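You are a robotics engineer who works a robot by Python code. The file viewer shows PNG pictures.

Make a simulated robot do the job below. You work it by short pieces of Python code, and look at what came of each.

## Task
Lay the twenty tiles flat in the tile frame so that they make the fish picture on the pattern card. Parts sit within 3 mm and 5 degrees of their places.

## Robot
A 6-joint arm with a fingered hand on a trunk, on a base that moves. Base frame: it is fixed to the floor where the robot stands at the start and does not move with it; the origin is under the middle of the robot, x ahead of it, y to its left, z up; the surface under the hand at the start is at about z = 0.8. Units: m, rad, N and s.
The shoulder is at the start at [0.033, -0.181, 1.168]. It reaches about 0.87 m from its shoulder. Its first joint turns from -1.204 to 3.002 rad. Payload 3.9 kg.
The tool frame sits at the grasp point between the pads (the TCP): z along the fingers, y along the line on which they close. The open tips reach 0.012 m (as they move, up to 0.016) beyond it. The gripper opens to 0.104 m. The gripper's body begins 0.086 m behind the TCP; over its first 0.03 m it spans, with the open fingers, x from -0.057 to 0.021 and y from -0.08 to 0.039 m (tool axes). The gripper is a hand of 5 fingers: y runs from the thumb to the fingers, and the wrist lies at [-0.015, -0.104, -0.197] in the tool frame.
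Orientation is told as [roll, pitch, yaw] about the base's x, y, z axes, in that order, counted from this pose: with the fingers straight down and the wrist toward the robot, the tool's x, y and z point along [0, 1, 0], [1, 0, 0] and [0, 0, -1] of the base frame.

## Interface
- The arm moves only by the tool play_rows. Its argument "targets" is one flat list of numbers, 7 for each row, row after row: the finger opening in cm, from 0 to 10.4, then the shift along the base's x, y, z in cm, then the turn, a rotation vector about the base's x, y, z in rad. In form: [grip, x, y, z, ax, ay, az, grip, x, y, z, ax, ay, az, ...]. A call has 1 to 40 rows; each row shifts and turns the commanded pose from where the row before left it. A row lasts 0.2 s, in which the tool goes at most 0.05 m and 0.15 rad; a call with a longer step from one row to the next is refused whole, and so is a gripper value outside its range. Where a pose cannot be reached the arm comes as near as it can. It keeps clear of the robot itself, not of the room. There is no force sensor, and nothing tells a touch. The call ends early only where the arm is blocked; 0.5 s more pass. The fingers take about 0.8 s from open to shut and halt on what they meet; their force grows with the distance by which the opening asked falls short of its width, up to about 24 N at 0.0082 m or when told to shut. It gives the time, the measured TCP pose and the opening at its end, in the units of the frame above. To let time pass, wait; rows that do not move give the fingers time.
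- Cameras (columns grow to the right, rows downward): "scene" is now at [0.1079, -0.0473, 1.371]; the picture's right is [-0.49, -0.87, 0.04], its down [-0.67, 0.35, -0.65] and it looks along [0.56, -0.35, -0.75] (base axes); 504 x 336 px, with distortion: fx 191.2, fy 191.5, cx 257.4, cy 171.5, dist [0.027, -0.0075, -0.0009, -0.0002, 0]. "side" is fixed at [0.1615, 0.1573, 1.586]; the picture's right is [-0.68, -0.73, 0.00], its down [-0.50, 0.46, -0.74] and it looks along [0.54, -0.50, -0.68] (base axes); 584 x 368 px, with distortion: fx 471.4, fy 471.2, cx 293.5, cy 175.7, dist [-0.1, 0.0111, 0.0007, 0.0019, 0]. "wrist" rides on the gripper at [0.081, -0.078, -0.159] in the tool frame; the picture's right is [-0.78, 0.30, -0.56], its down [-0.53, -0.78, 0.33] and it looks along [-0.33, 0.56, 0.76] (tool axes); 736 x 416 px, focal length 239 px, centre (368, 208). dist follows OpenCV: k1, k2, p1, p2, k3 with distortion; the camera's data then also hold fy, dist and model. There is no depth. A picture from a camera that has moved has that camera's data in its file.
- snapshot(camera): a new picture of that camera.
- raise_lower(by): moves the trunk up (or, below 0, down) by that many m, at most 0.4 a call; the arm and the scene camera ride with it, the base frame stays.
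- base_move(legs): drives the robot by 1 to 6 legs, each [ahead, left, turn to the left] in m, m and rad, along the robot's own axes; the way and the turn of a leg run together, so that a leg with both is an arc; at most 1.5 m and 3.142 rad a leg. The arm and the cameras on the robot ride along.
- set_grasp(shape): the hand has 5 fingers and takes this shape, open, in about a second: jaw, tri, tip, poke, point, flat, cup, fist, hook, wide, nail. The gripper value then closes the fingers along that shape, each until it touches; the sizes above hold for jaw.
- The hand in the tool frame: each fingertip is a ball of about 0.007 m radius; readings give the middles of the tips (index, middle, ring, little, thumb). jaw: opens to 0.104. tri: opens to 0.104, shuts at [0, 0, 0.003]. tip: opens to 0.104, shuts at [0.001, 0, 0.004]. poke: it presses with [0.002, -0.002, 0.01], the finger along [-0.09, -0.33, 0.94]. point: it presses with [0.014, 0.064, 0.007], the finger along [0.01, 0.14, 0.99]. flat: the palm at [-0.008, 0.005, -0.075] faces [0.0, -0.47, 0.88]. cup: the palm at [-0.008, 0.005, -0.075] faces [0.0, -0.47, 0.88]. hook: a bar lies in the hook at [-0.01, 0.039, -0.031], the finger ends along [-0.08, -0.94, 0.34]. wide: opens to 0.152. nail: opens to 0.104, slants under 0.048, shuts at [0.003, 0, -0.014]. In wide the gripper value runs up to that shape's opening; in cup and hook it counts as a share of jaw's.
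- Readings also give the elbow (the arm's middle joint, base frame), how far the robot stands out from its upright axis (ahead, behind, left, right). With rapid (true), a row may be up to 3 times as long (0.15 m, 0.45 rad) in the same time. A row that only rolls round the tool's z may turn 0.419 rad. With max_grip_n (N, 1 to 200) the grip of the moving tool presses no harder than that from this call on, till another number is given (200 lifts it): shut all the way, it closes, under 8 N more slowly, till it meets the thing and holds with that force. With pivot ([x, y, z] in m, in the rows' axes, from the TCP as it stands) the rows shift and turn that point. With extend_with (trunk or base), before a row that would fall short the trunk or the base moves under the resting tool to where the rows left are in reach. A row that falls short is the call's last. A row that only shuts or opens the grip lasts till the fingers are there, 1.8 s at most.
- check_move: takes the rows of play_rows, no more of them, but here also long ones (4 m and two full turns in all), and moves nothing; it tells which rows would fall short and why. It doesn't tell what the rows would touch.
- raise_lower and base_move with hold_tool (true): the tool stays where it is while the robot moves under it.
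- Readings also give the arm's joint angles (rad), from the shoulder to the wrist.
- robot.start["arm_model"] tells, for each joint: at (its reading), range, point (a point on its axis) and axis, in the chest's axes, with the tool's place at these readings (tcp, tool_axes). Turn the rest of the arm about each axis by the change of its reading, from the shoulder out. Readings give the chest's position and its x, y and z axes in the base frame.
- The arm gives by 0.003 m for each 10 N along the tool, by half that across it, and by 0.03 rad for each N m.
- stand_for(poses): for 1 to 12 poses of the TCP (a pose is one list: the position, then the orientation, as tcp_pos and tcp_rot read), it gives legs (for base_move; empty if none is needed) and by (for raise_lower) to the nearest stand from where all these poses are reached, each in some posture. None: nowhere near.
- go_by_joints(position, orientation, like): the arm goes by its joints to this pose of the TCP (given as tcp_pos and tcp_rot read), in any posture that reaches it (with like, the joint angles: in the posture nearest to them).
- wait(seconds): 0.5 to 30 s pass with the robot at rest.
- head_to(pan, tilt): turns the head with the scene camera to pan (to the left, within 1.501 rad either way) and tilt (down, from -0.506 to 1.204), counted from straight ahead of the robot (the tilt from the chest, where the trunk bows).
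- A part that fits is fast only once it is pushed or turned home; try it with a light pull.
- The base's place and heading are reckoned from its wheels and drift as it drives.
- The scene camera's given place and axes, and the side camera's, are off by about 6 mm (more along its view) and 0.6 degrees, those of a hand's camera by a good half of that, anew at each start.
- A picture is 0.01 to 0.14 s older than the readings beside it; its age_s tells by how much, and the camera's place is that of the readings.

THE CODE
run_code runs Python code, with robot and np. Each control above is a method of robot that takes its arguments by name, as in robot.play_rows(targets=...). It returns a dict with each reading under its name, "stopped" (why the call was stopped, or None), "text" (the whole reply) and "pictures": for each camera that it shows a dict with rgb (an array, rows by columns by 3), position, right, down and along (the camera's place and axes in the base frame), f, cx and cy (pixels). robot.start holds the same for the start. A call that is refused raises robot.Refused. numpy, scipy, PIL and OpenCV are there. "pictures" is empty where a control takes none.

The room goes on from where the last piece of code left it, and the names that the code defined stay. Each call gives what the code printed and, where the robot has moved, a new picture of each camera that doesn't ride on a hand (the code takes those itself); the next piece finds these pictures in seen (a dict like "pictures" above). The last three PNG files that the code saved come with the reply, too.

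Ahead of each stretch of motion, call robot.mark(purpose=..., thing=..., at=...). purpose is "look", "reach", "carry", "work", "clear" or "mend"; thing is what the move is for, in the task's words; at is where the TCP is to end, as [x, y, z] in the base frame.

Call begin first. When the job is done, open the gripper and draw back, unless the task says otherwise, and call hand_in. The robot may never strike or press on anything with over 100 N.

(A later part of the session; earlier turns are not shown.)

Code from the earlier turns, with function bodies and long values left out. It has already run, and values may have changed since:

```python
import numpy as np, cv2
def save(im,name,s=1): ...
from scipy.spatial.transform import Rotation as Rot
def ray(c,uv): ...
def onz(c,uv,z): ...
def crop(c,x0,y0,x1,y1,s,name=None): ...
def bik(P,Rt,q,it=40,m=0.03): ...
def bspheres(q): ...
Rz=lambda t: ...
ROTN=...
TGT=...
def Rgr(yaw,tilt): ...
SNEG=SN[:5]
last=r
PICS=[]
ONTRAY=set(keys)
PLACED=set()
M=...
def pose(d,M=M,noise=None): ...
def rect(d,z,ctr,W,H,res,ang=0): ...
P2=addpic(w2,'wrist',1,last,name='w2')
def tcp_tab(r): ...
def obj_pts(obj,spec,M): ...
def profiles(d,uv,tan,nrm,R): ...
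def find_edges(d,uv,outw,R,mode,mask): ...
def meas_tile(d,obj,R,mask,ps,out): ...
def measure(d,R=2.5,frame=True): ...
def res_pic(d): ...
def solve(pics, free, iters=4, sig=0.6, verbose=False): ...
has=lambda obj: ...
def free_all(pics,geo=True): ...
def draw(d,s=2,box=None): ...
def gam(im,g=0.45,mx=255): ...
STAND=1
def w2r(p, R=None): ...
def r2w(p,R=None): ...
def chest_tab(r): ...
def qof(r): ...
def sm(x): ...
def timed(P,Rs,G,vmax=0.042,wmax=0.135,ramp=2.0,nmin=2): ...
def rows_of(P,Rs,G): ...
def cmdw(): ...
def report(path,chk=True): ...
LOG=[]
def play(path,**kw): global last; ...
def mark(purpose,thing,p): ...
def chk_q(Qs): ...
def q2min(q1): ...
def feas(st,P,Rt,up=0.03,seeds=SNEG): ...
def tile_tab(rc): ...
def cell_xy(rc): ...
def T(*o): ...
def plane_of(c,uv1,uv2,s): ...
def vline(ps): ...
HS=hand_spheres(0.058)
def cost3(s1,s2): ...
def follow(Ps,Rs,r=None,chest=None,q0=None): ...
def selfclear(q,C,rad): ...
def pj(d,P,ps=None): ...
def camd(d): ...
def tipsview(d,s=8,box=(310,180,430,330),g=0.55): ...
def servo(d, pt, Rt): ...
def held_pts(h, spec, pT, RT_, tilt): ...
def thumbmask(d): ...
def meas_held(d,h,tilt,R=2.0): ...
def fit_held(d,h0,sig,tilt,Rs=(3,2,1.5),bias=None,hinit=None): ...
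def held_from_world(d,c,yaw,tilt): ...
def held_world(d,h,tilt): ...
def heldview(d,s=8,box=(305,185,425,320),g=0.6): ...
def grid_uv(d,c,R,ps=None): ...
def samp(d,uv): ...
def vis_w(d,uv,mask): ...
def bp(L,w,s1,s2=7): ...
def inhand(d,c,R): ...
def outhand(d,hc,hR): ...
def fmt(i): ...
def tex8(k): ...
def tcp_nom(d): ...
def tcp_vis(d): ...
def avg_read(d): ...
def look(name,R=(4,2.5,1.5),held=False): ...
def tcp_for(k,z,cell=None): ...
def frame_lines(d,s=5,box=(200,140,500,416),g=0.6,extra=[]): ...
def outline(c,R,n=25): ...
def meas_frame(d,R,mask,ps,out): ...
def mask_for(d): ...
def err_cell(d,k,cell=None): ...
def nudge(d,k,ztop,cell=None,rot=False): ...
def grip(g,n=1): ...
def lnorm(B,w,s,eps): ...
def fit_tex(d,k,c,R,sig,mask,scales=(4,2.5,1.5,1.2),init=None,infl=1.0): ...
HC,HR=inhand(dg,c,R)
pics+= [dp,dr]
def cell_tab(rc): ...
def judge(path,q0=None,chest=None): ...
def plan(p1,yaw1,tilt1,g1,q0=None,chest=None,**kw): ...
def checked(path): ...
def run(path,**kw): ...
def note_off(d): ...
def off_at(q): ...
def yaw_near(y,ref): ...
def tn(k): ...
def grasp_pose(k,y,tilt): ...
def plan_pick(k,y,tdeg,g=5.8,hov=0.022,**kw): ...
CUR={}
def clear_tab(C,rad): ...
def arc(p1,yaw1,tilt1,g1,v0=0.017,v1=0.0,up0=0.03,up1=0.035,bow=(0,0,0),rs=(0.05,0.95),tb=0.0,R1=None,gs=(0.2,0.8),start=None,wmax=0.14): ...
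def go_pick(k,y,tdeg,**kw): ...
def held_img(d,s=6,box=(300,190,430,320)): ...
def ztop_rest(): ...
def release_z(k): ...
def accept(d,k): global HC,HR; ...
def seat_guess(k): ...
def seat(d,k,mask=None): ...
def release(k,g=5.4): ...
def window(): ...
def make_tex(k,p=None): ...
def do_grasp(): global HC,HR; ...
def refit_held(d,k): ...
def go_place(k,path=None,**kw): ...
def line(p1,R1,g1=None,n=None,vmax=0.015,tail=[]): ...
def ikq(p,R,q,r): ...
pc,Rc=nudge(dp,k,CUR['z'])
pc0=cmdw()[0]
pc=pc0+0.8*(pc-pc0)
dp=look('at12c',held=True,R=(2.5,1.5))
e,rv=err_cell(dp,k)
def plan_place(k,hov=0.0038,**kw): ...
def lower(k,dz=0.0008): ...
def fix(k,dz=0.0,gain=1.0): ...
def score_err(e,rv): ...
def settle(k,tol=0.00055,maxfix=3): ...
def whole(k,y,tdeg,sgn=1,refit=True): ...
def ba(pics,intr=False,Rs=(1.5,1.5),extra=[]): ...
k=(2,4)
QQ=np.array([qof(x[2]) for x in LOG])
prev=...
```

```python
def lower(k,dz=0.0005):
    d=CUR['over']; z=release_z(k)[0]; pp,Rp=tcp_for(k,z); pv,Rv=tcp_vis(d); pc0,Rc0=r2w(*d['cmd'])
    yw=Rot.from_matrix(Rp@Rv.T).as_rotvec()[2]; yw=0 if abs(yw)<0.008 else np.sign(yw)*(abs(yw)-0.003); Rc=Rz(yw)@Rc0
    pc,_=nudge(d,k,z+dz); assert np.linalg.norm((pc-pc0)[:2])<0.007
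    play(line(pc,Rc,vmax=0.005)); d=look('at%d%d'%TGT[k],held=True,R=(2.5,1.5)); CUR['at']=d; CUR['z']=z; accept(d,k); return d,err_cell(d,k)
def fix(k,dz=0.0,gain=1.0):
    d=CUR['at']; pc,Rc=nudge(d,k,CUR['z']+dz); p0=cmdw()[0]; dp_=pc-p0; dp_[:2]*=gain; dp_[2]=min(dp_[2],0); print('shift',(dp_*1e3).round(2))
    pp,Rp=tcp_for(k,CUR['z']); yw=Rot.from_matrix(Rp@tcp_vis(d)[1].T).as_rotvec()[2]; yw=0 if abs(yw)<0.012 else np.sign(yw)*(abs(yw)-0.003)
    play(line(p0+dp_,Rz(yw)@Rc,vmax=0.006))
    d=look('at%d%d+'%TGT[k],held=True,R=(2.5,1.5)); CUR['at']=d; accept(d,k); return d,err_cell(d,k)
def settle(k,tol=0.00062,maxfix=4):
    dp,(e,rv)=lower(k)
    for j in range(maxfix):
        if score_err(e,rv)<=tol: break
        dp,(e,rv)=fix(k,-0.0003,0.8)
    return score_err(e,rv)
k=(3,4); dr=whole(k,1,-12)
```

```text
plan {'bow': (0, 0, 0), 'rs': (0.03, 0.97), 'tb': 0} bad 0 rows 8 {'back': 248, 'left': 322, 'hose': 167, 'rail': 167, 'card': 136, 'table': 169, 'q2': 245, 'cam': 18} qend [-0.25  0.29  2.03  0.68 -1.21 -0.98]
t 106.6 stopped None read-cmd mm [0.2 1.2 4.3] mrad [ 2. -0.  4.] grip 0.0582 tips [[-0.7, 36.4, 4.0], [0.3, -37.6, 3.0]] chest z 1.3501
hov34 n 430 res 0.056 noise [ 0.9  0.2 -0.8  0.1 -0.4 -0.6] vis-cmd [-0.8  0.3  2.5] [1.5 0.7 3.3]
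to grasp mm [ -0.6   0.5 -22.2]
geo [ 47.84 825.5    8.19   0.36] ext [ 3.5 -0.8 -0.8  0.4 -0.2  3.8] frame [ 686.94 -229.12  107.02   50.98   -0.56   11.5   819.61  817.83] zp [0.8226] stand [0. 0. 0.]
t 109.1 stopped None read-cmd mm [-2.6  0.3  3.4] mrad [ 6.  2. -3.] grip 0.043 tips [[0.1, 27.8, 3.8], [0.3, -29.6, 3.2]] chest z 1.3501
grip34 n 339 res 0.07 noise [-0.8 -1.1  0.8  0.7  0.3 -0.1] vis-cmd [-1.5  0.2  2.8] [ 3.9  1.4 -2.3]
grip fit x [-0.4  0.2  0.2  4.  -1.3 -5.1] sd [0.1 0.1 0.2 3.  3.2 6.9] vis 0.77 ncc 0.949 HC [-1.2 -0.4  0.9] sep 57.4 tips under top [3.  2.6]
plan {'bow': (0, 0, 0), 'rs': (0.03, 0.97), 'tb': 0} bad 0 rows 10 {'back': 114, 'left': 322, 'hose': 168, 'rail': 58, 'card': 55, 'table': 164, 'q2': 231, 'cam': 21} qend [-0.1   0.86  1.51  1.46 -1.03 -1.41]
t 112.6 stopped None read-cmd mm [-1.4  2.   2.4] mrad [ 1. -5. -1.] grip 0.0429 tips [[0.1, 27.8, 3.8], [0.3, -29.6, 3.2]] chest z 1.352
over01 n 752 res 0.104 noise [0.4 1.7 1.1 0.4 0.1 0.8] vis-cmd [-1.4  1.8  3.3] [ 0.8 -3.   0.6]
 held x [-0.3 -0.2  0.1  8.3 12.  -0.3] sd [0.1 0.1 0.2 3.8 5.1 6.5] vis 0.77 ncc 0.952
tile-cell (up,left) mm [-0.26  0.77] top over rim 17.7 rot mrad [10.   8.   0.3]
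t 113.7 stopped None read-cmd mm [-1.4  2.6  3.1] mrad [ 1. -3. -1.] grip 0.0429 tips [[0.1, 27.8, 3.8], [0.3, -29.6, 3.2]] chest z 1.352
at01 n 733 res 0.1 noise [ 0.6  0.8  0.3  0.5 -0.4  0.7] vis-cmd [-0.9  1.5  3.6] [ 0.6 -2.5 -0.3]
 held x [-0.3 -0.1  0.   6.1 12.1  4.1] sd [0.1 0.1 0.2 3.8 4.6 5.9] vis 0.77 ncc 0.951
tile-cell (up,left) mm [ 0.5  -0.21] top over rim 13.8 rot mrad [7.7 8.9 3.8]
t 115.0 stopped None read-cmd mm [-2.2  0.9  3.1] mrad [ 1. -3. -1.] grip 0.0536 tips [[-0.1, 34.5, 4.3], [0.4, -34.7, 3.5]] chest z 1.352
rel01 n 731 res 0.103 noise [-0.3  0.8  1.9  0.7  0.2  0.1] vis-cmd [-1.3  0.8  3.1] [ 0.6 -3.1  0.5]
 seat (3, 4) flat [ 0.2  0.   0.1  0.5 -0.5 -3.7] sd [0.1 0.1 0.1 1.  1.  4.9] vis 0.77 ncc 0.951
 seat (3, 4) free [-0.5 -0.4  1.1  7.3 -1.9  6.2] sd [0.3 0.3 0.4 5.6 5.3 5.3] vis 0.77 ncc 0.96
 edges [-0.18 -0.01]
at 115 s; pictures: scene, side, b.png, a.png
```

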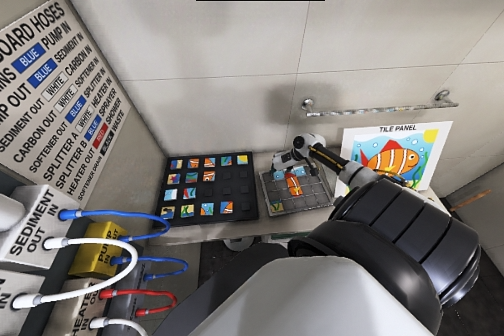

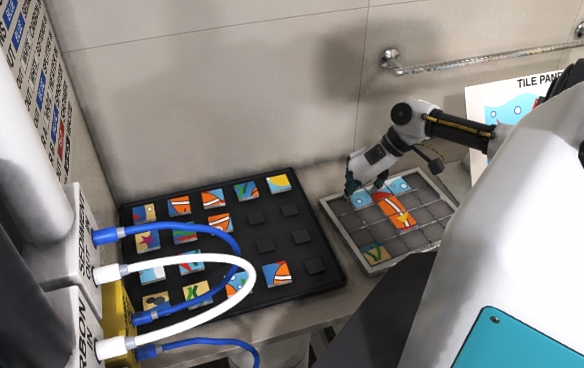

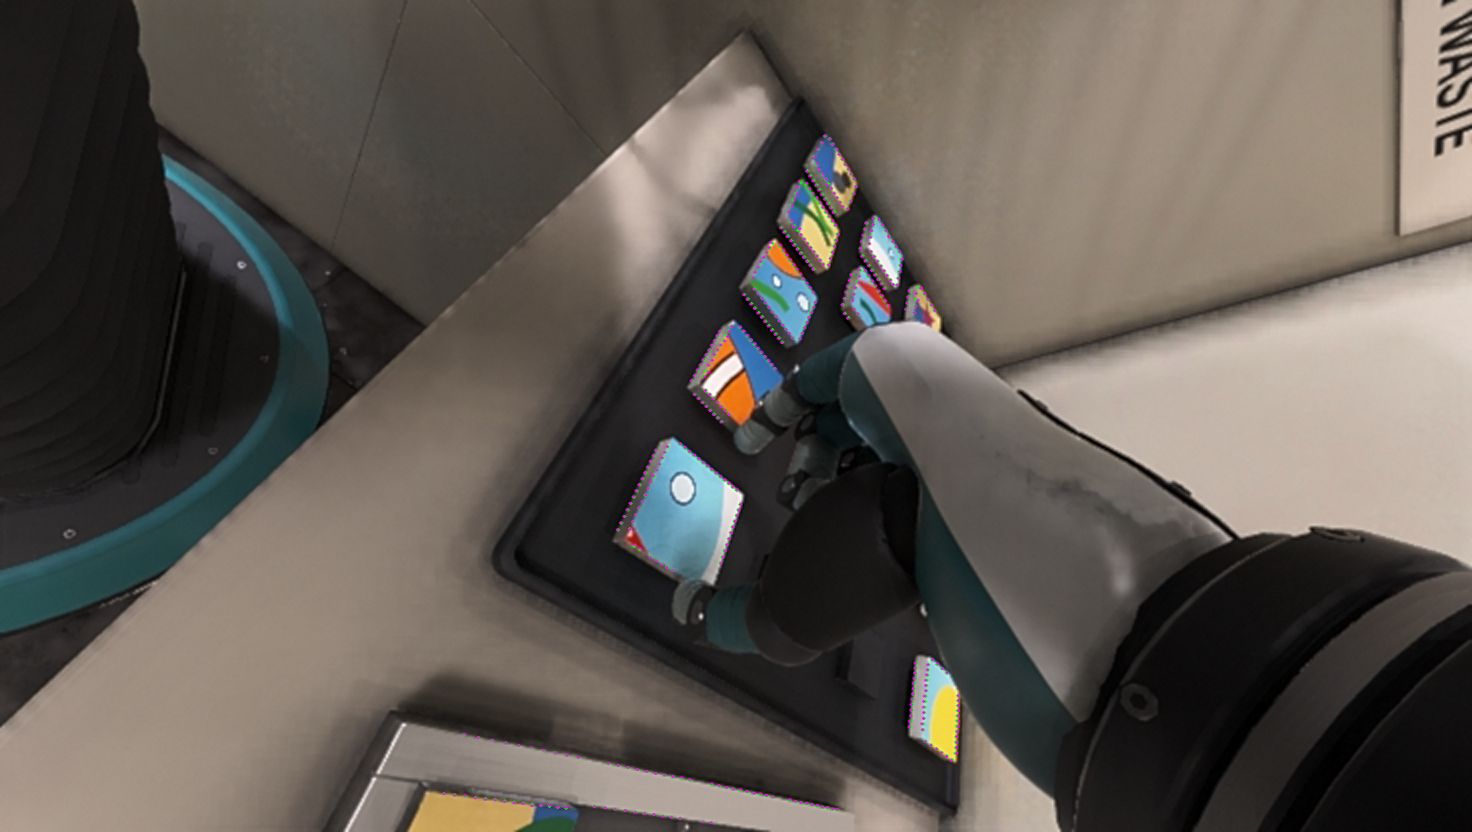

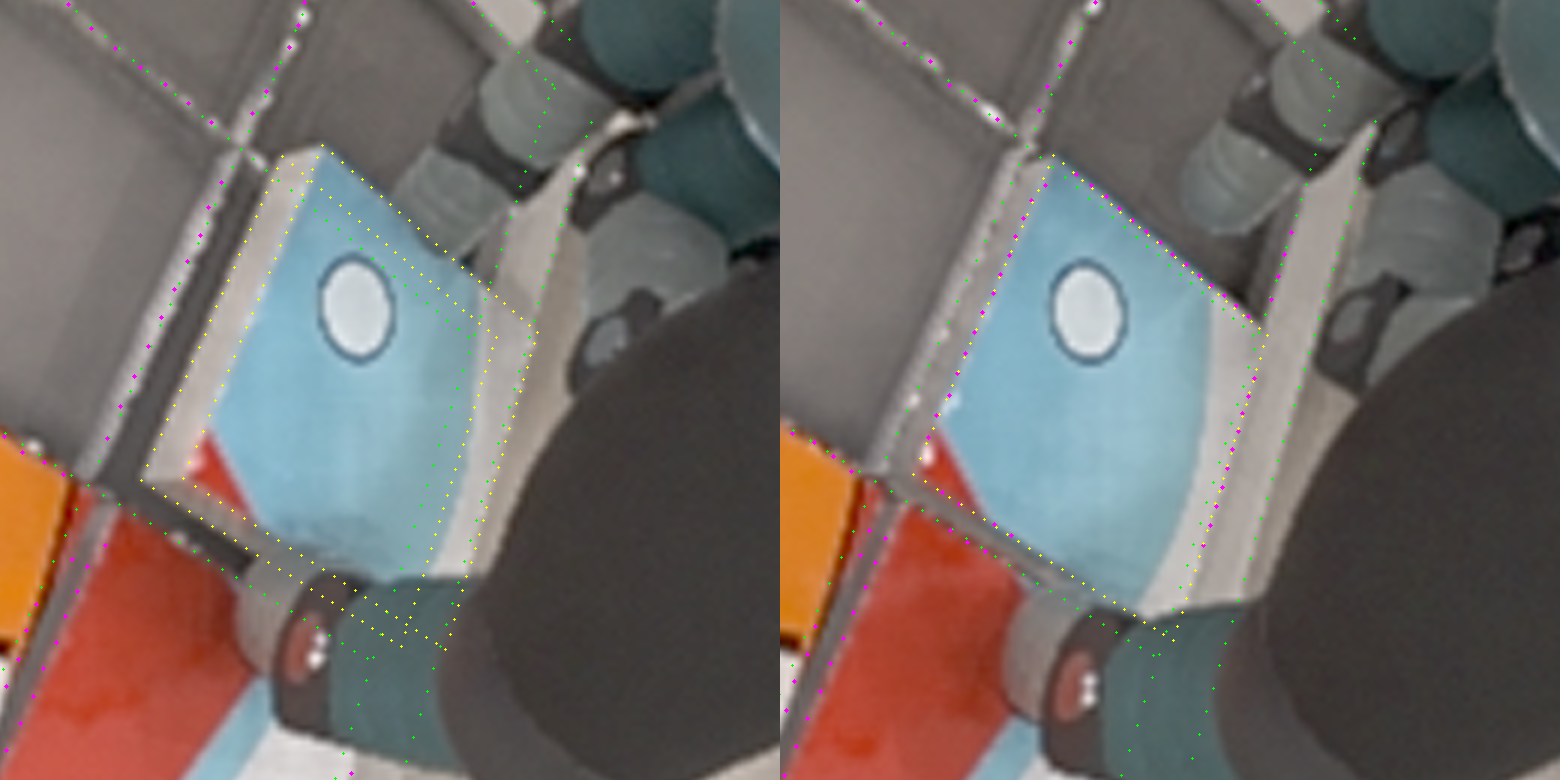

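```python
k=(2,1); CUR['sgn']=-1
def preview(k,y,tdeg,sgn=1,cell=None,chest=None,q0=None):
    # reach and clearance of grasp and set-down, in the present wrist posture
    tilt=np.radians(tdeg); p,R=grasp_pose(k,y,tilt); P=np.array([p,np.r_[cell_xy(cell or TGT[k]),0.832]]); Rs=np.array([R,Rgr(y*np.pi/2+ROTN[k]*np.pi/2+M['frame'][2],tilt)])
    cp,cR=chest or chest_tab(last); out=[]
    for p,R in zip(P,Rs):
        q,e=bik(np.tile((p-cp)@cR,(len(SNEG),1)),np.tile(cR.T@R,(len(SNEG),1,1)),SNEG.copy(),m=0.02); ok=(e<5e-4)&(q[:,4]<-0.1)
        if not ok.any(): out.append('--'); continue
        q=q[ok]; C,rad=bspheres(q); cl=clear_tab(C@cR.T+cp,rad); s1,s2=selfclear(q,C,rad); env=np.min(list(cl.values()),0); j=np.argmax(np.minimum(env,0.05)+np.minimum(s1,0)+np.minimum(s2,0))
        out.append(f"q{q[j].round(2)} env {min(cl,key=lambda a:cl[a][j])} {env[j]*1e3:.0f} q2 {s1[j]:.2f} cam {s2[j]*1e3:.0f}")
    print(k,y,tdeg,' | '.join(out))
preview((2,1),1,0); preview((2,1),1,6)
for a in ((0,4),0,-6),((0,4),0,-12),((0,4),0,0),((0,3),1,-12),((0,3),1,-18),((0,2),0,0),((0,2),0,6),((3,1),2,-30),((3,1),2,-24),((3,1),1,16),((3,2),0,16),((3,2),0,20),((3,2),1,0),((3,2),0,-12): preview(*a)
```

```text
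(2, 1) 1 0 q[ 0.52 -0.13  1.05  0.43 -1.21 -1.03] env hose 74 q2 0.07 cam 23 | q[ 0.15  0.1   1.39 -0.49 -1.83  1.97] env back 117 q2 0.16 cam 73
(2, 1) 1 6 q[ 0.6  -0.09  0.93  0.52 -1.25 -1.01] env hose 83 q2 0.12 cam 20 | q[ 0.1   0.08  1.45 -0.54 -1.76  2.03] env table 118 q2 0.09 cam 74
(0, 4) 0 -6 q[ 0.44  0.12  0.98 -0.37 -0.94  0.68] env back 6 q2 0.29 cam 24 | q[-0.48  0.9   1.54  0.28 -0.61  0.87] env card 21 q2 0.85 cam 34
(0, 4) 0 -12 q[ 0.48  0.09  0.9  -0.5  -0.97  0.7 ] env back 6 q2 0.27 cam 25 | q[-0.43  0.85  1.55  0.16 -0.72  0.84] env card 32 q2 0.80 cam 33
(0, 4) 0 0 q[ 0.4   0.16  1.05 -0.24 -0.92  0.67] env back 6 q2 0.31 cam 24 | q[-0.51  0.95  1.52  0.41 -0.5   0.87] env card 6 q2 0.90 cam 34
(0, 3) 1 -12 q[ 0.72  0.24  0.69  0.79 -1.06 -1.46] env back 12 q2 0.48 cam 52 | q[-0.18  0.62  1.55  0.13 -1.84  1.96] env card 10 q2 0.57 cam 72
(0, 3) 1 -18 q[ 0.6   0.23  0.88  0.74 -1.01 -1.43] env back 17 q2 0.45 cam 52 | q[-0.1   0.6   1.46  0.11 -1.89  1.85] env card 9 q2 0.55 cam 70
(0, 2) 0 0 q[ 0.81 -0.07  0.31 -0.7  -0.72  1.12] env back 7 q2 0.19 cam 48 | q[-0.14  0.86  1.52  1.5  -1.17 -1.31] env card 54 q2 0.82 cam 39
(0, 2) 0 6 q[ 0.72 -0.06  0.51 -0.55 -0.71  1.02] env back 7 q2 0.19 cam 43 | q[-0.03  0.82  1.42  1.48 -1.32 -1.29] env rail 41 q2 0.78 cam 30
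(3, 1) 2 -30 q[ 0.63 -0.12  0.84  0.66 -1.76 -2.66] env hose 72 q2 0.10 cam 85 | q[-0.8   0.67  1.86 -0.43 -1.    1.07] env card 28 q2 0.62 cam 46
(3, 1) 2 -24 q[ 0.68 -0.15  0.75  0.57 -1.76 -2.61] env hose 58 q2 0.08 cam 84 | q[-0.88  0.78  1.87 -0.37 -0.91  1.23] env card 22 q2 0.73 cam 53
(3, 1) 1 16 q[ 0.46 -0.15  1.14  0.54 -1.43 -0.91] env hose 64 q2 0.01 cam 8 | q[-0.67  0.62  1.89 -0.13 -1.47  2.52] env card 5 q2 0.57 cam 83
(3, 2) 0 16 -- | --
(3, 2) 0 20 -- | --
(3, 2) 1 0 q[ 0.12 -0.14  1.62  0.38 -1.36 -0.95] env hose 76 q2 -0.11 cam 12 | q[-0.12  1.04  1.07  1.83 -1.27 -1.77] env card -39 q2 0.99 cam 63
(3, 2) 0 -12 -- | q[-0.66  0.92  1.68  0.01 -0.68  1.12] env card 25 q2 0.87 cam 48
at 115 s; pictures: none, as the robot has not moved
```

```python
k=(2,1); dr=whole(k,1,3,sgn=-1)
```

```text
plan {'bow': (0, 0, 0), 'rs': (0.03, 0.97), 'tb': 0} bad 0 rows 15 {'back': 112, 'left': 84, 'hose': 77, 'rail': 55, 'card': 53, 'table': 166, 'q2': 83, 'cam': 9} qend [ 0.54 -0.12  1.09  0.46 -1.3  -0.98]
t 119.0 stopped None read-cmd mm [-1.8  1.8  4.2] mrad [-1.  1.  5.] grip 0.0587 tips [[0.6, 35.8, 3.6], [-0.2, -37.2, 2.9]] chest z 1.3515
hov21 n 361 res 0.052 noise [-1.2 -0.3 -0.9 -0.3  0.  -0.6] vis-cmd [-2.9  1.4  3. ] [-2.1  0.2  4.1]
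to grasp mm [  1.1  -0.7 -22.9]
geo [ 47.82 824.63   8.18   0.36] ext [ 3.3 -0.8 -0.3 -0.   0.1  4.5] frame [ 686.9  -229.09  106.36   51.     -0.62   11.49  818.69  816.84] zp [0.8215] stand [0. 0. 0.]
t 121.5 stopped None read-cmd mm [-2.1  0.6  3.4] mrad [-2.  3.  1.] grip 0.0431 tips [[0.1, 28.0, 4.1], [-1.0, -30.8, 3.1]] chest z 1.3515
grip21 n 302 res 0.05 noise [-1.7 -0.1 -0.6 -0.4  0.2 -0.8] vis-cmd [-2.7  0.7  2. ] [-3.2  2.5  1.7]
grip fit x [-0.3 -0.9 -0.  -1.   0.1  3.8] sd [0.1 0.1 0.2 3.6 3.6 2.7] vis 0.74 ncc 0.957 HC [ 0.2 -0.9 -0.2] sep 58.8 tips under top [4.3 3.3]
plan {'bow': (0, 0, 0), 'rs': (0.35, 1), 'tb': 0} bad 0 rows 29 {'back': 125, 'left': 86, 'hose': 79, 'rail': 216, 'card': 213, 'table': 122, 'q2': 5, 'cam': 2} qend [ 0.12  0.1   1.45 -0.51 -1.81  2.  ]
t 128.2 stopped None read-cmd mm [-2.3  0.5  1.6] mrad [-2.  1.  4.] grip 0.0425 tips [[0.1, 28.0, 4.1], [-1.0, -30.8, 3.1]] chest z 1.3501
over10 n 434 res 0.082 noise [-1.1  0.7 -0.8  0.6 -0.1  0.4] vis-cmd [-2.1  1.   2.3] [-2.3  1.9  4. ]
 held x [  0.4   0.2   0.   -3.7 -11.1  16.3] sd [ 0.1  0.1  0.2 11.4  8.9  5.3] vis 0.75 ncc 0.797
tile-cell (up,left) mm [-0.44  0.34] top over rim 15.39 rot mrad [-2.1  2.2  4. ]
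t 129.3 stopped None read-cmd mm [-2.   0.9  3.4] mrad [-2.  0.  3.] grip 0.0425 tips [[0.1, 28.0, 4.1], [-1.0, -30.8, 3.1]] chest z 1.3501
at10 n 439 res 0.091 noise [-0.2  1.5  0.2 -0.1  0.2 -0.3] vis-cmd [-1.9  1.1  2.7] [-1.9  2.   3.9]
 held x [ 0.3  0.1  0.  -7.4 -9.8 15. ] sd [ 0.1  0.1  0.2 11.   8.8  5.1] vis 0.74 ncc 0.798
tile-cell (up,left) mm [0.2  0.01] top over rim 11.87 rot mrad [-1.7  2.2  3.9]
t 130.6 stopped None read-cmd mm [-2.   1.   3.5] mrad [-2.  0.  3.] grip 0.0542 tips [[0.0, 33.7, 4.2], [-0.3, -34.8, 3.0]] chest z 1.3501
rel10 n 436 res 0.083 noise [-0.2  1.5  0.3 -0.   0.2 -0.4] vis-cmd [-1.9  1.1  2.7] [-1.8  1.9  4.2]
 seat (2, 1) flat [ 0.2  0.5  0.  -0.  -0.1 16.2] sd [0.1 0.1 0.1 1.  1.  3.6] vis 0.71 ncc 0.869
 seat (2, 1) free [  1.    1.2   1.4  56.3 -19.9  19.2] sd [ 0.2  0.3  0.6 11.3  8.8  5. ] vis 0.72 ncc 0.897
 edges [-0.15  0.59]
at 131 s; pictures: scene, side, b.png, a.png
```

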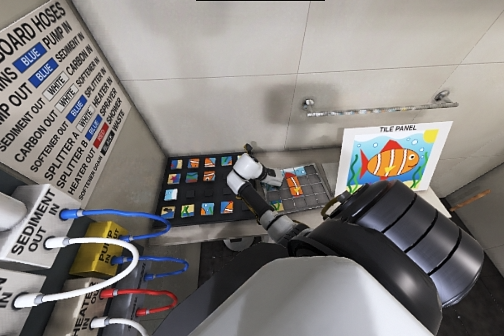

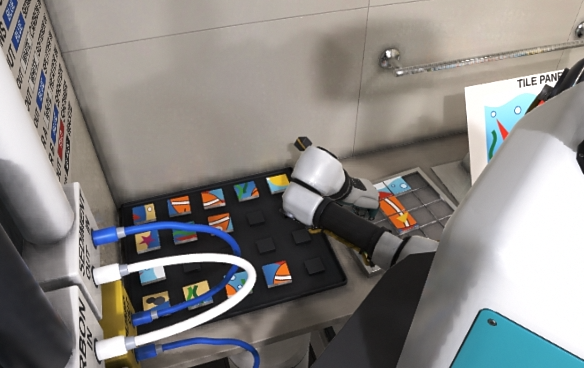

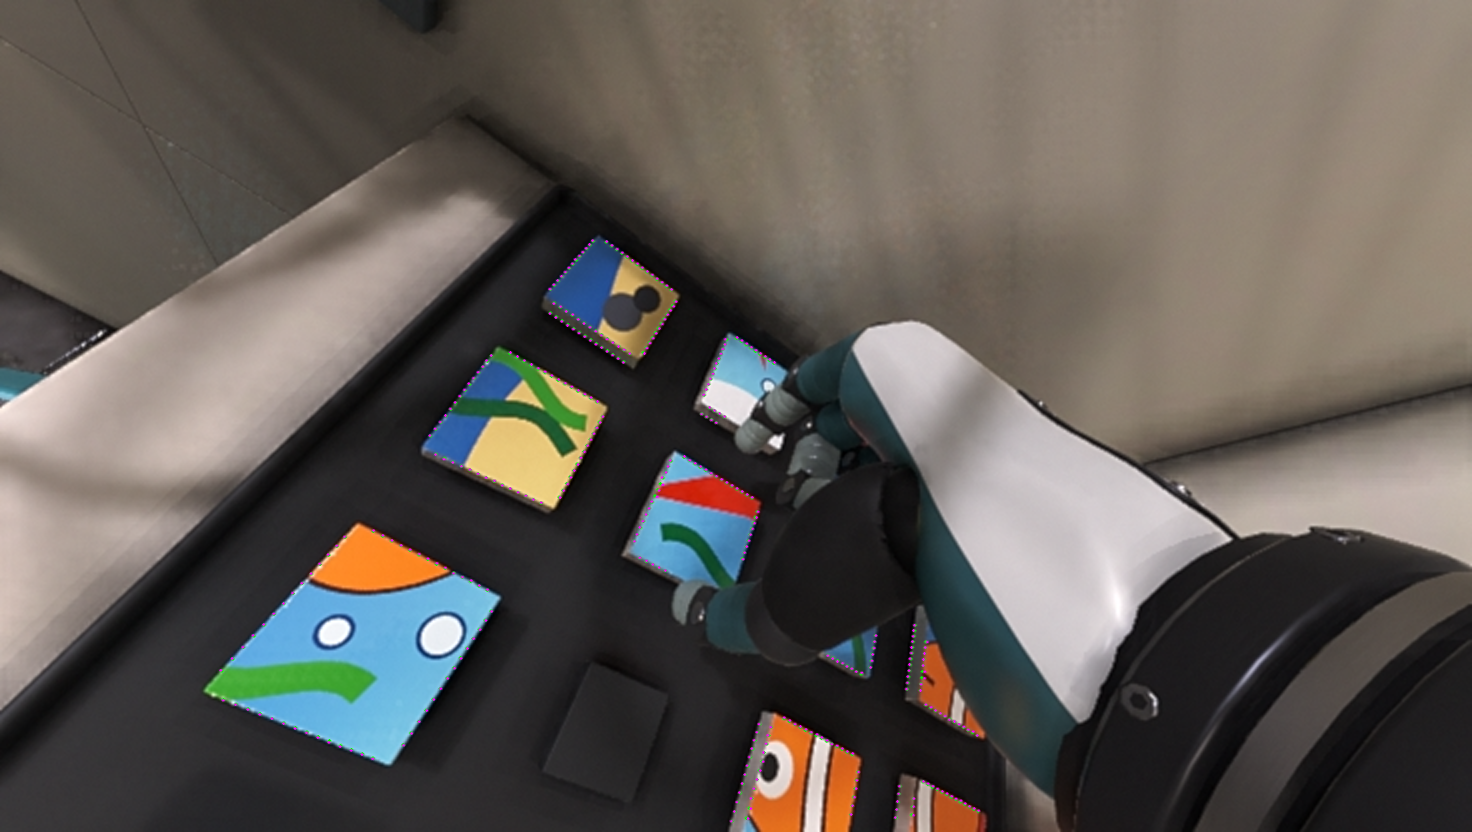

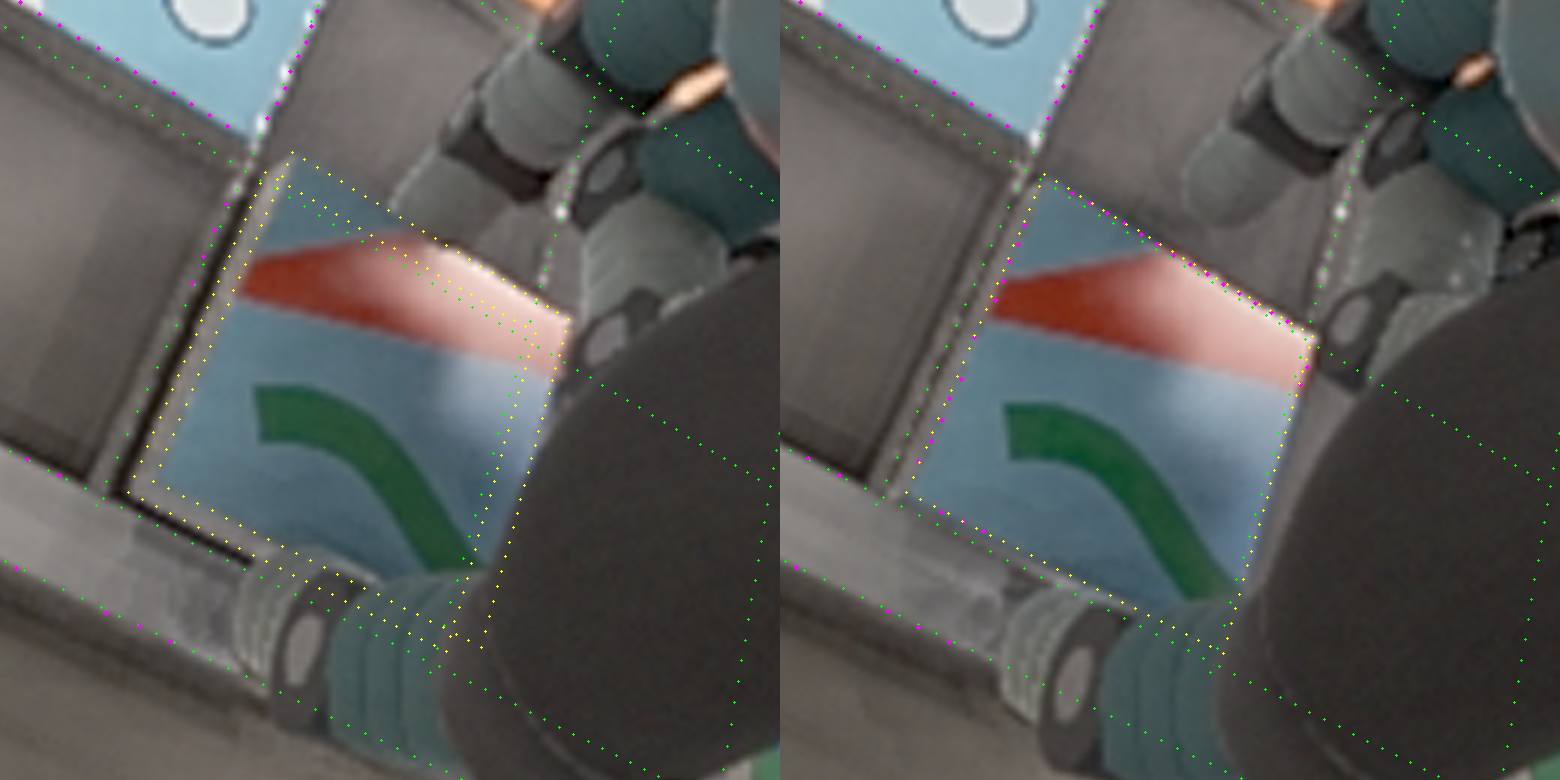

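```python
def edges6(ds,k,sig=(.002,.002,.002,.06,.06,.04),tex=False):
    c0,R0=seat_guess(k); sig=np.array(sig); x=np.zeros(6); s=M['geo'][0]/2; O=[]
    for d in ds:
        if k not in d['placed']: continue
        out=[]; meas_tile(d,('placed',k),1.5,mask_for(d),pose(d),out)
        for o in out: O.append((d,pose(d),o))
    f=lambda x:np.concatenate([(np.sum((pj(d,c0+x[:3]+(np.c_[o['spec'][:,:2]*s,np.zeros(len(o['w']))])@(Rot.from_rotvec(x[3:]).as_matrix()@R0).T,ps)-o['m'])*o['n'],1)+o['bias']*M['geo'][3])*np.sqrt(o['w']) for d,ps,o in O])
    for _ in range(8):
        r=f(x); J=np.array([(f(x+np.eye(6)[i]*1e-5)-r)/1e-5 for i in range(6)]).T; W=1/(1+(r/0.3)**2)/0.5**2
        H=J.T@(J*W[:,None])+np.diag(1/sig**2); x=x-np.linalg.solve(H,J.T@(W*r)+x/sig**2)
    Rf=Rz(-M['frame'][2]); xx=np.r_[Rf@x[:3],Rf@x[3:]]
    print(k,TGT[k],'edges6',(xx*1e3).round(1),'sd',(np.sqrt(np.diag(np.linalg.inv(H)))*1e3).round(1),'views',len({id(o[0]) for o in O})); return xx
edges6([dr],k)
for kk in sorted(PLACED): edges6(window(),kk)
save(np.hstack([gam(rect(dr,ztop_rest(),cell_xy(TGT[k]),0.08,0.08,0.0001,M['frame'][2]),0.6),gam(crop(dr,305,205,405,305,8),0.6)]),'a.png')
```

```text
(2, 1) (1, 0) edges6 [-0.5  0.2 -0.2 15.4  4.5 -1.6] sd [ 0.7  0.9  1.7 34.8 40.  23.1] views 1
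(1, 3) (0, 2) edges6 [ 0.4 -0.3 -0.1  1.3 -3.2  4.3] sd [0.1 0.  0.1 3.9 3.2 3.3] views 9
(1, 4) (0, 3) edges6 [ 0.7 -0.1  0.1  2.4 -1.5  0.6] sd [0.1 0.1 0.1 3.8 4.3 4.2] views 6
(2, 1) (1, 0) edges6 [-0.5  0.2 -0.2 15.4  4.5 -1.6] sd [ 0.7  0.9  1.7 34.8 40.  23.1] views 1
(2, 2) (1, 2) edges6 [ 0.4 -0.6  0.  -1.8  4.8 -1.5] sd [0.1 0.  0.1 4.6 5.3 2.5] views 7
(2, 3) (2, 2) edges6 [-0.1 -0.7  0.   4.6 14.7 -2. ] sd [0.  0.  0.1 5.  6.7 1.7] views 7
(2, 4) (3, 0) edges6 [ 0.7 -0.2  0.3 -3.9 -6.8  2.9] sd [0.1 0.1 0.1 4.2 7.6 3.4] views 6
(3, 4) (0, 1) edges6 [-0.4 -0.1  0.1 -1.5 -1.4  2.3] sd [0.1 0.1 0.1 4.5 5.8 4. ] views 3
at 131 s; pictures: a.png
```

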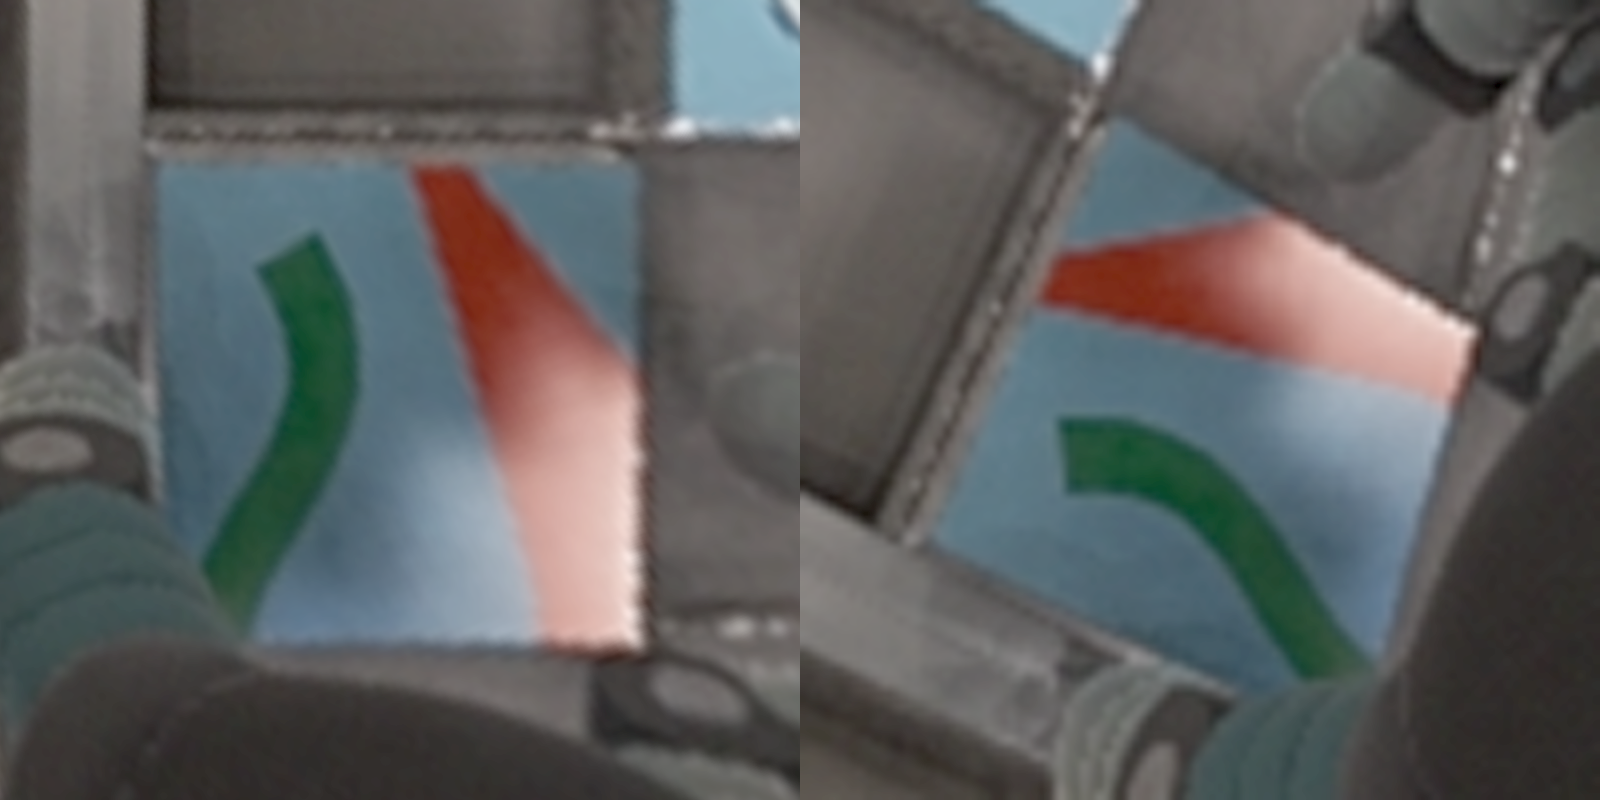

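```python
hv=[x for x in pics if x['name']=='hov21'][0]
save(np.hstack([gam(crop(x,360,150,450,260,9),0.6) for x in (P2,hv)]),'a.png')
def tool_on_x(d,uv,x):
    pT,RT_=tcp_vis(d); c=camd(d); o=RT_.T@(c['position']-pT); v=RT_.T@ray(c,uv)[0]; return (o+v*(x-o[0])/v[0])
```

```text
at 131 s; pictures: a.png
```

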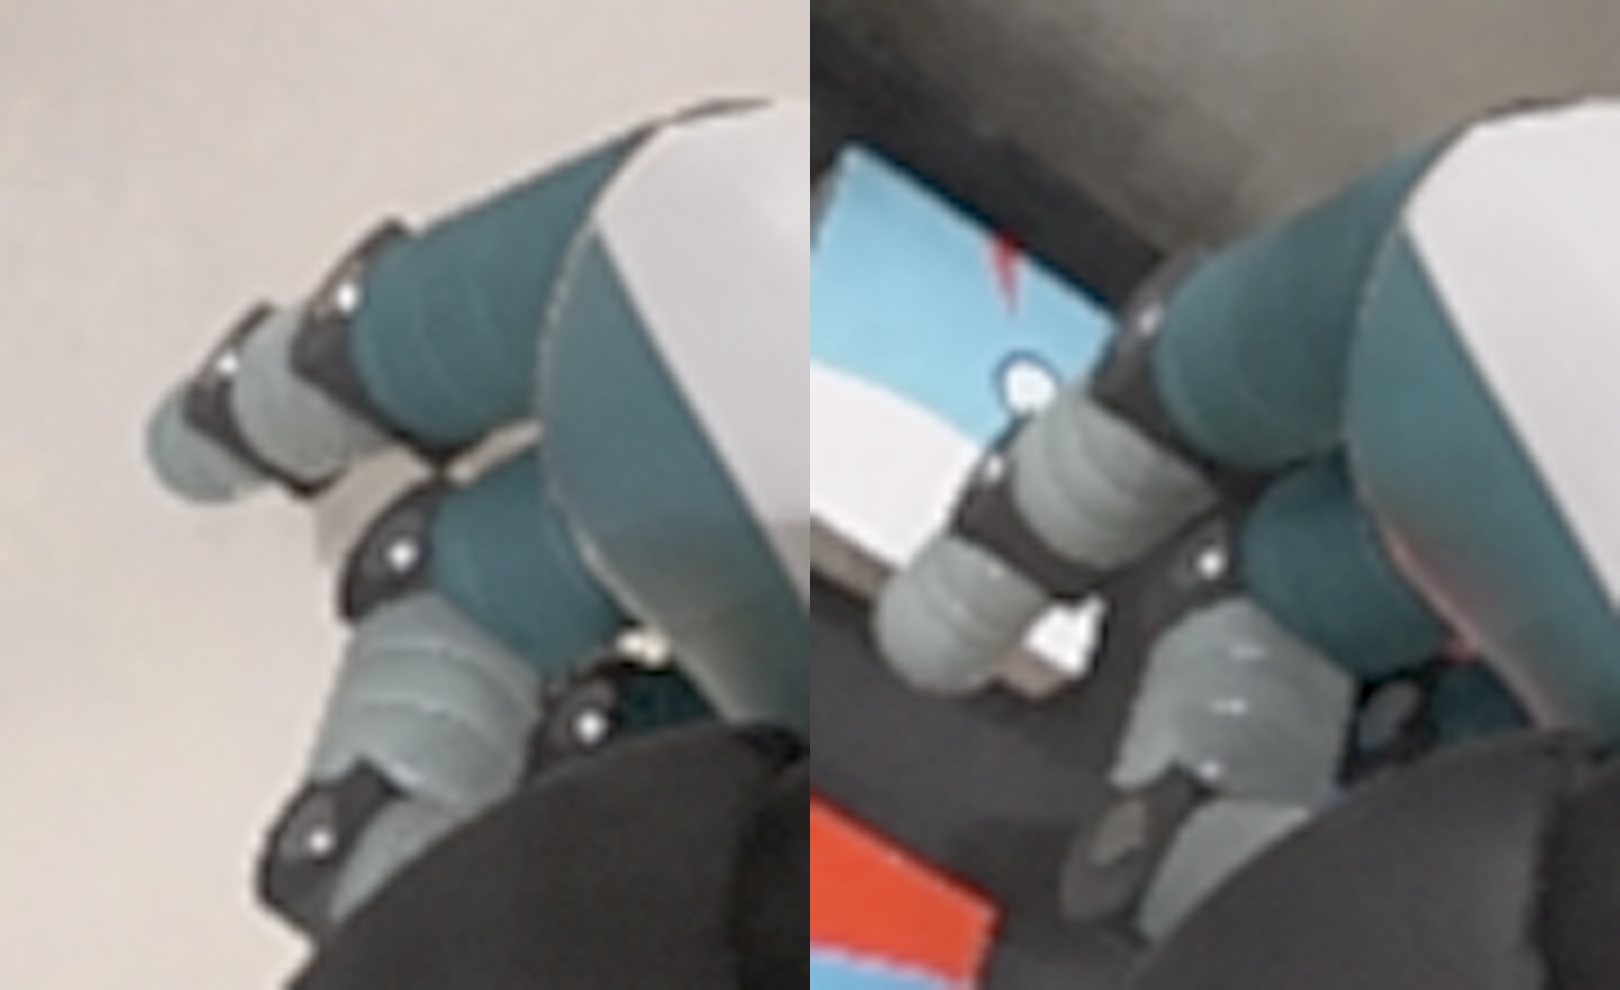

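```python
def uvc(u,v): return np.array([360+u/9-.5,150+v/9-.5])
for nm,dd,uv in (('open PIP',P2,(345,292)),('open DIP',P2,(225,368)),('5.8 PIP',hv,(1148-810,322)),('5.8 DIP',hv,(992-810,470)),('mid PIP',hv,(1205-810,550)),('mid DIP',hv,(1120-810,835))):
    print(nm,[(tool_on_x(dd,uvc(*uv),x)*1e3).round(1) for x in ((0.008,0.011,0.014) if 'mid' not in nm else (-0.006,-0.003,0.0))])
```

```text
open PIP [array([  8. ,  54.1, -31. ]), array([ 11. ,  48.6, -36.3]), array([ 14. ,  43.2, -41.5])]
open DIP [array([  8. ,  54.2, -13.6]), array([ 11. ,  48.7, -19.5]), array([ 14. ,  43.2, -25.5])]
5.8 PIP [array([  8. ,  50.2, -31.4]), array([ 11. ,  44.9, -36.7]), array([ 14. ,  39.6, -41.9])]
5.8 DIP [array([  8. ,  42.1, -12.1]), array([ 11. ,  37.2, -18.2]), array([ 14. ,  32.2, -24.2])]
mid PIP [array([ -6. ,  35.5, -28.4]), array([ -3. ,  31.5, -32.8]), array([ -0. ,  27.6, -37.3])]
mid DIP [array([ -6. ,   6.8, -27.3]), array([ -3. ,   3.9, -31.8]), array([  0. ,   1. , -36.3])]
at 131 s; pictures: none, as the robot has not moved
```

```python
zt=M['frame'][6]-0.0147
def oz(nm,uvs,z):
    c=camd([x for x in pics if x['name']==nm][0]); return [onz(c,np.array(uv)/2-.5,z)[0].round(4) for uv in uvs]
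print('left junction',oz('hov21',((470,116),(515,151),(552,181)),zt),oz('hov23',((606,5),(668,60)),zt),oz('hov34',((750,32),(798,95)),zt))
print('col0',M['tile'][(2,0)],M['tile'][(0,0)],'row0',M['tile'][(0,4)])
print('back junction',oz('hov13',((585,215),(680,118),(770,30)),zt),oz('rel02',((590,168),(818,316)),zt))
def vl(L):
    ps=[plane_of(camd([x for x in pics if x['name']==nm][0]),a,b,2) for nm,a,b in L]; return vline(ps)
print('corner',vl([('hov21',(1150,462),(1470,386)),('hov23',(990,358),(1470,142)),('hov24',(1000,303),(1470,57)),('hov34',(1000,367),(1470,243)),('w2',(474,105),(492,3))]))
```

```text
left junction [array([0.5024, 0.3672, 0.804 ]), array([0.5278, 0.3663, 0.804 ]), array([0.5502, 0.3647, 0.804 ])] [array([0.5018, 0.3636, 0.804 ]), array([0.5508, 0.3685, 0.804 ])] [array([0.4991, 0.3611, 0.804 ]), array([0.5584, 0.3769, 0.804 ])]
col0 [0.6947842  0.30818768 0.04982589] [0.85859662 0.3088442  0.01179237] row0 [ 0.86043461 -0.00648983 -0.00236289]
back junction [array([ 0.9164, -0.0734,  0.804 ]), array([ 0.9177, -0.217 ,  0.804 ]), array([ 0.9169, -0.4482,  0.804 ])] [array([ 0.9161, -0.0659,  0.804 ]), array([ 0.9218, -0.2263,  0.804 ])]
corner [array([0.922 , 0.3753]), array([0.9226, 0.3753])]
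at 131 s; pictures: none, as the robot has not moved
```

```python
HS[1]=(0.001,0.041,-0.012,0.008); HS[2]=(0.003,0.0445,-0.037,0.009); HS[0]=(0,0.035,0.004,0.007)
def grasp_pose(k,y,tilt):
    t=M['tile'][k]; yaw=y*np.pi/2+t[2]; wall=CUR.get('wall',0); fy=np.array([np.cos(yaw),np.sin(yaw),0]); lf=np.array([-np.sin(yaw),np.cos(yaw),0])
    R=Rot.from_rotvec(-lf*0.035*wall).as_matrix()@Rgr(yaw,tilt)
    return np.r_[t[:2],M['geo'][1]-0.0030-0.0003*wall]-R@np.array([-0.0004,-0.0007,0.00405])-fy*0.0013*wall,R
def plan_pick(k,y,tdeg,hov=0.022,**kw):
    tilt=np.radians(tdeg); wall=CUR.get('wall',0); p,R=grasp_pose(k,y,tilt); yaw=y*np.pi/2+M['tile'][k][2]; fy=np.array([np.cos(yaw),np.sin(yaw),0])
    path=plan(p+[0,0,hov]-fy*0.003*wall,yaw,tilt,5.65 if wall else 5.8,R1=R,**kw)
    o=off_at(path['Q'][-1]); w=sm(np.linspace(0,1,len(path['G']))); path['P']=path['P']-w[:,None]*o
    CUR.update(k=k,y=y,tilt=tilt); return path
def go_pick(k,y,tdeg,**kw):
    path=plan_pick(k,y,tdeg,**kw); mark('reach',tn(k),grasp_pose(k,y,np.radians(tdeg))[0]); run(path)
    d=look('hov%d%d'%k); note_off(d); pics.append(d); CUR['hov']=d
    pg,Rg=grasp_pose(k,y,CUR['tilt']); print('to grasp mm',((pg-tcp_vis(d)[0])*1e3).round(1)); return d
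def do_grasp():
    global HC,HR
    k=CUR['k']; d=CUR['hov']; make_tex(k,pics)
    pg,Rg=grasp_pose(k,CUR['y'],CUR['tilt']); pc,Rc=servo(d,pg-[0,0,0.0002],Rg); assert np.linalg.norm((pc-cmdw()[0])[:2])<0.008
    r=play(line(pc,Rc,vmax=0.012,tail=[0.0]),max_grip_n=6); ONTRAY.discard(k)
    dg=look('grip%d%d'%k,R=(2.5,1.5),held=True); CUR['dg']=dg; note_off(dg)
    t=M['tile'][k]; c,R,i=fit_tex(dg,k,np.r_[t[:2],M['geo'][1]],Rz(t[2]),[.003,.003,.0002,.004,.004,.05],thumbmask(dg)); HC,HR=inhand(dg,c,R); CUR['H0']=(HC.copy(),HR.copy())
    ft=np.array(r['fingertips']); sep=ft[0,1]-ft[4,1]; pv,Rv=tcp_vis(dg)
    print('grip fit',fmt(i),'HC',(HC*1e3).round(1),'sep',round(sep*1e3,1),'tips under top',((c[2]-(pv+ft[[0,4]]@Rv.T)[:,2])*1e3).round(1))
    assert 0.055<sep<0.063 and i['ncc']>0.5
    return dg
CUR.update(wall=1,sgn=1); k=(0,4)
p,R=grasp_pose(k,0,np.radians(-9)); print(p,((R@np.array([[0,0.028,0.0042],[0,-0.031,0.0031],HS[2,:3]]).T).T+p).round(4))
d=go_pick(k,0,-9); sd=ba(window(),Rs=(1.5,)); edges6(window(),(2,1)); save(draw(d,2),'b.png')
```

```text
[ 0.85969882 -0.00545946  0.82529049] [[ 0.8878 -0.0062  0.8221]
 [ 0.8288 -0.0059  0.8211]
 [ 0.9029  0.0032  0.8629]]
plan {'bow': (0, 0, 0), 'rs': (0.03, 0.97), 'tb': 0} bad 0 rows 15 {'back': 8, 'left': 237, 'hose': 164, 'rail': 191, 'card': 209, 'table': 121, 'q2': 134, 'cam': 23} qend [ 0.41  0.1   1.08 -0.44 -1.02  0.67]
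t 134.0 stopped None read-cmd mm [-2.5  3.3  3. ] mrad [-4.  5.  2.] grip 0.0572 tips [[-0.5, 35.0, 4.0], [0.5, -36.8, 3.0]] chest z 1.3511
hov04 n 268 res 0.052 noise [-2.1  0.6 -4.2  0.  -1.9 -0.1] vis-cmd [-2.7  1.2  2.6] [-5.6  6.2 -2. ]
to grasp mm [  3.9  -0.4 -22.6]
geo [ 47.82 823.55   8.22   0.35] ext [ 3.4 -0.8 -0.6 -0.6  0.4  5.3] frame [ 687.01 -229.07  106.77   51.04   -0.63   11.51  817.56  815.73] zp [0.8205] stand [0. 0. 0.]
(2, 1) (1, 0) edges6 [-0.6  0.2 -0.2 16.1 -2.7  0.2] sd [ 0.7  0.9  1.7 34.3 39.3 22.5] views 1
at 134 s; pictures: scene, side, b.png
```

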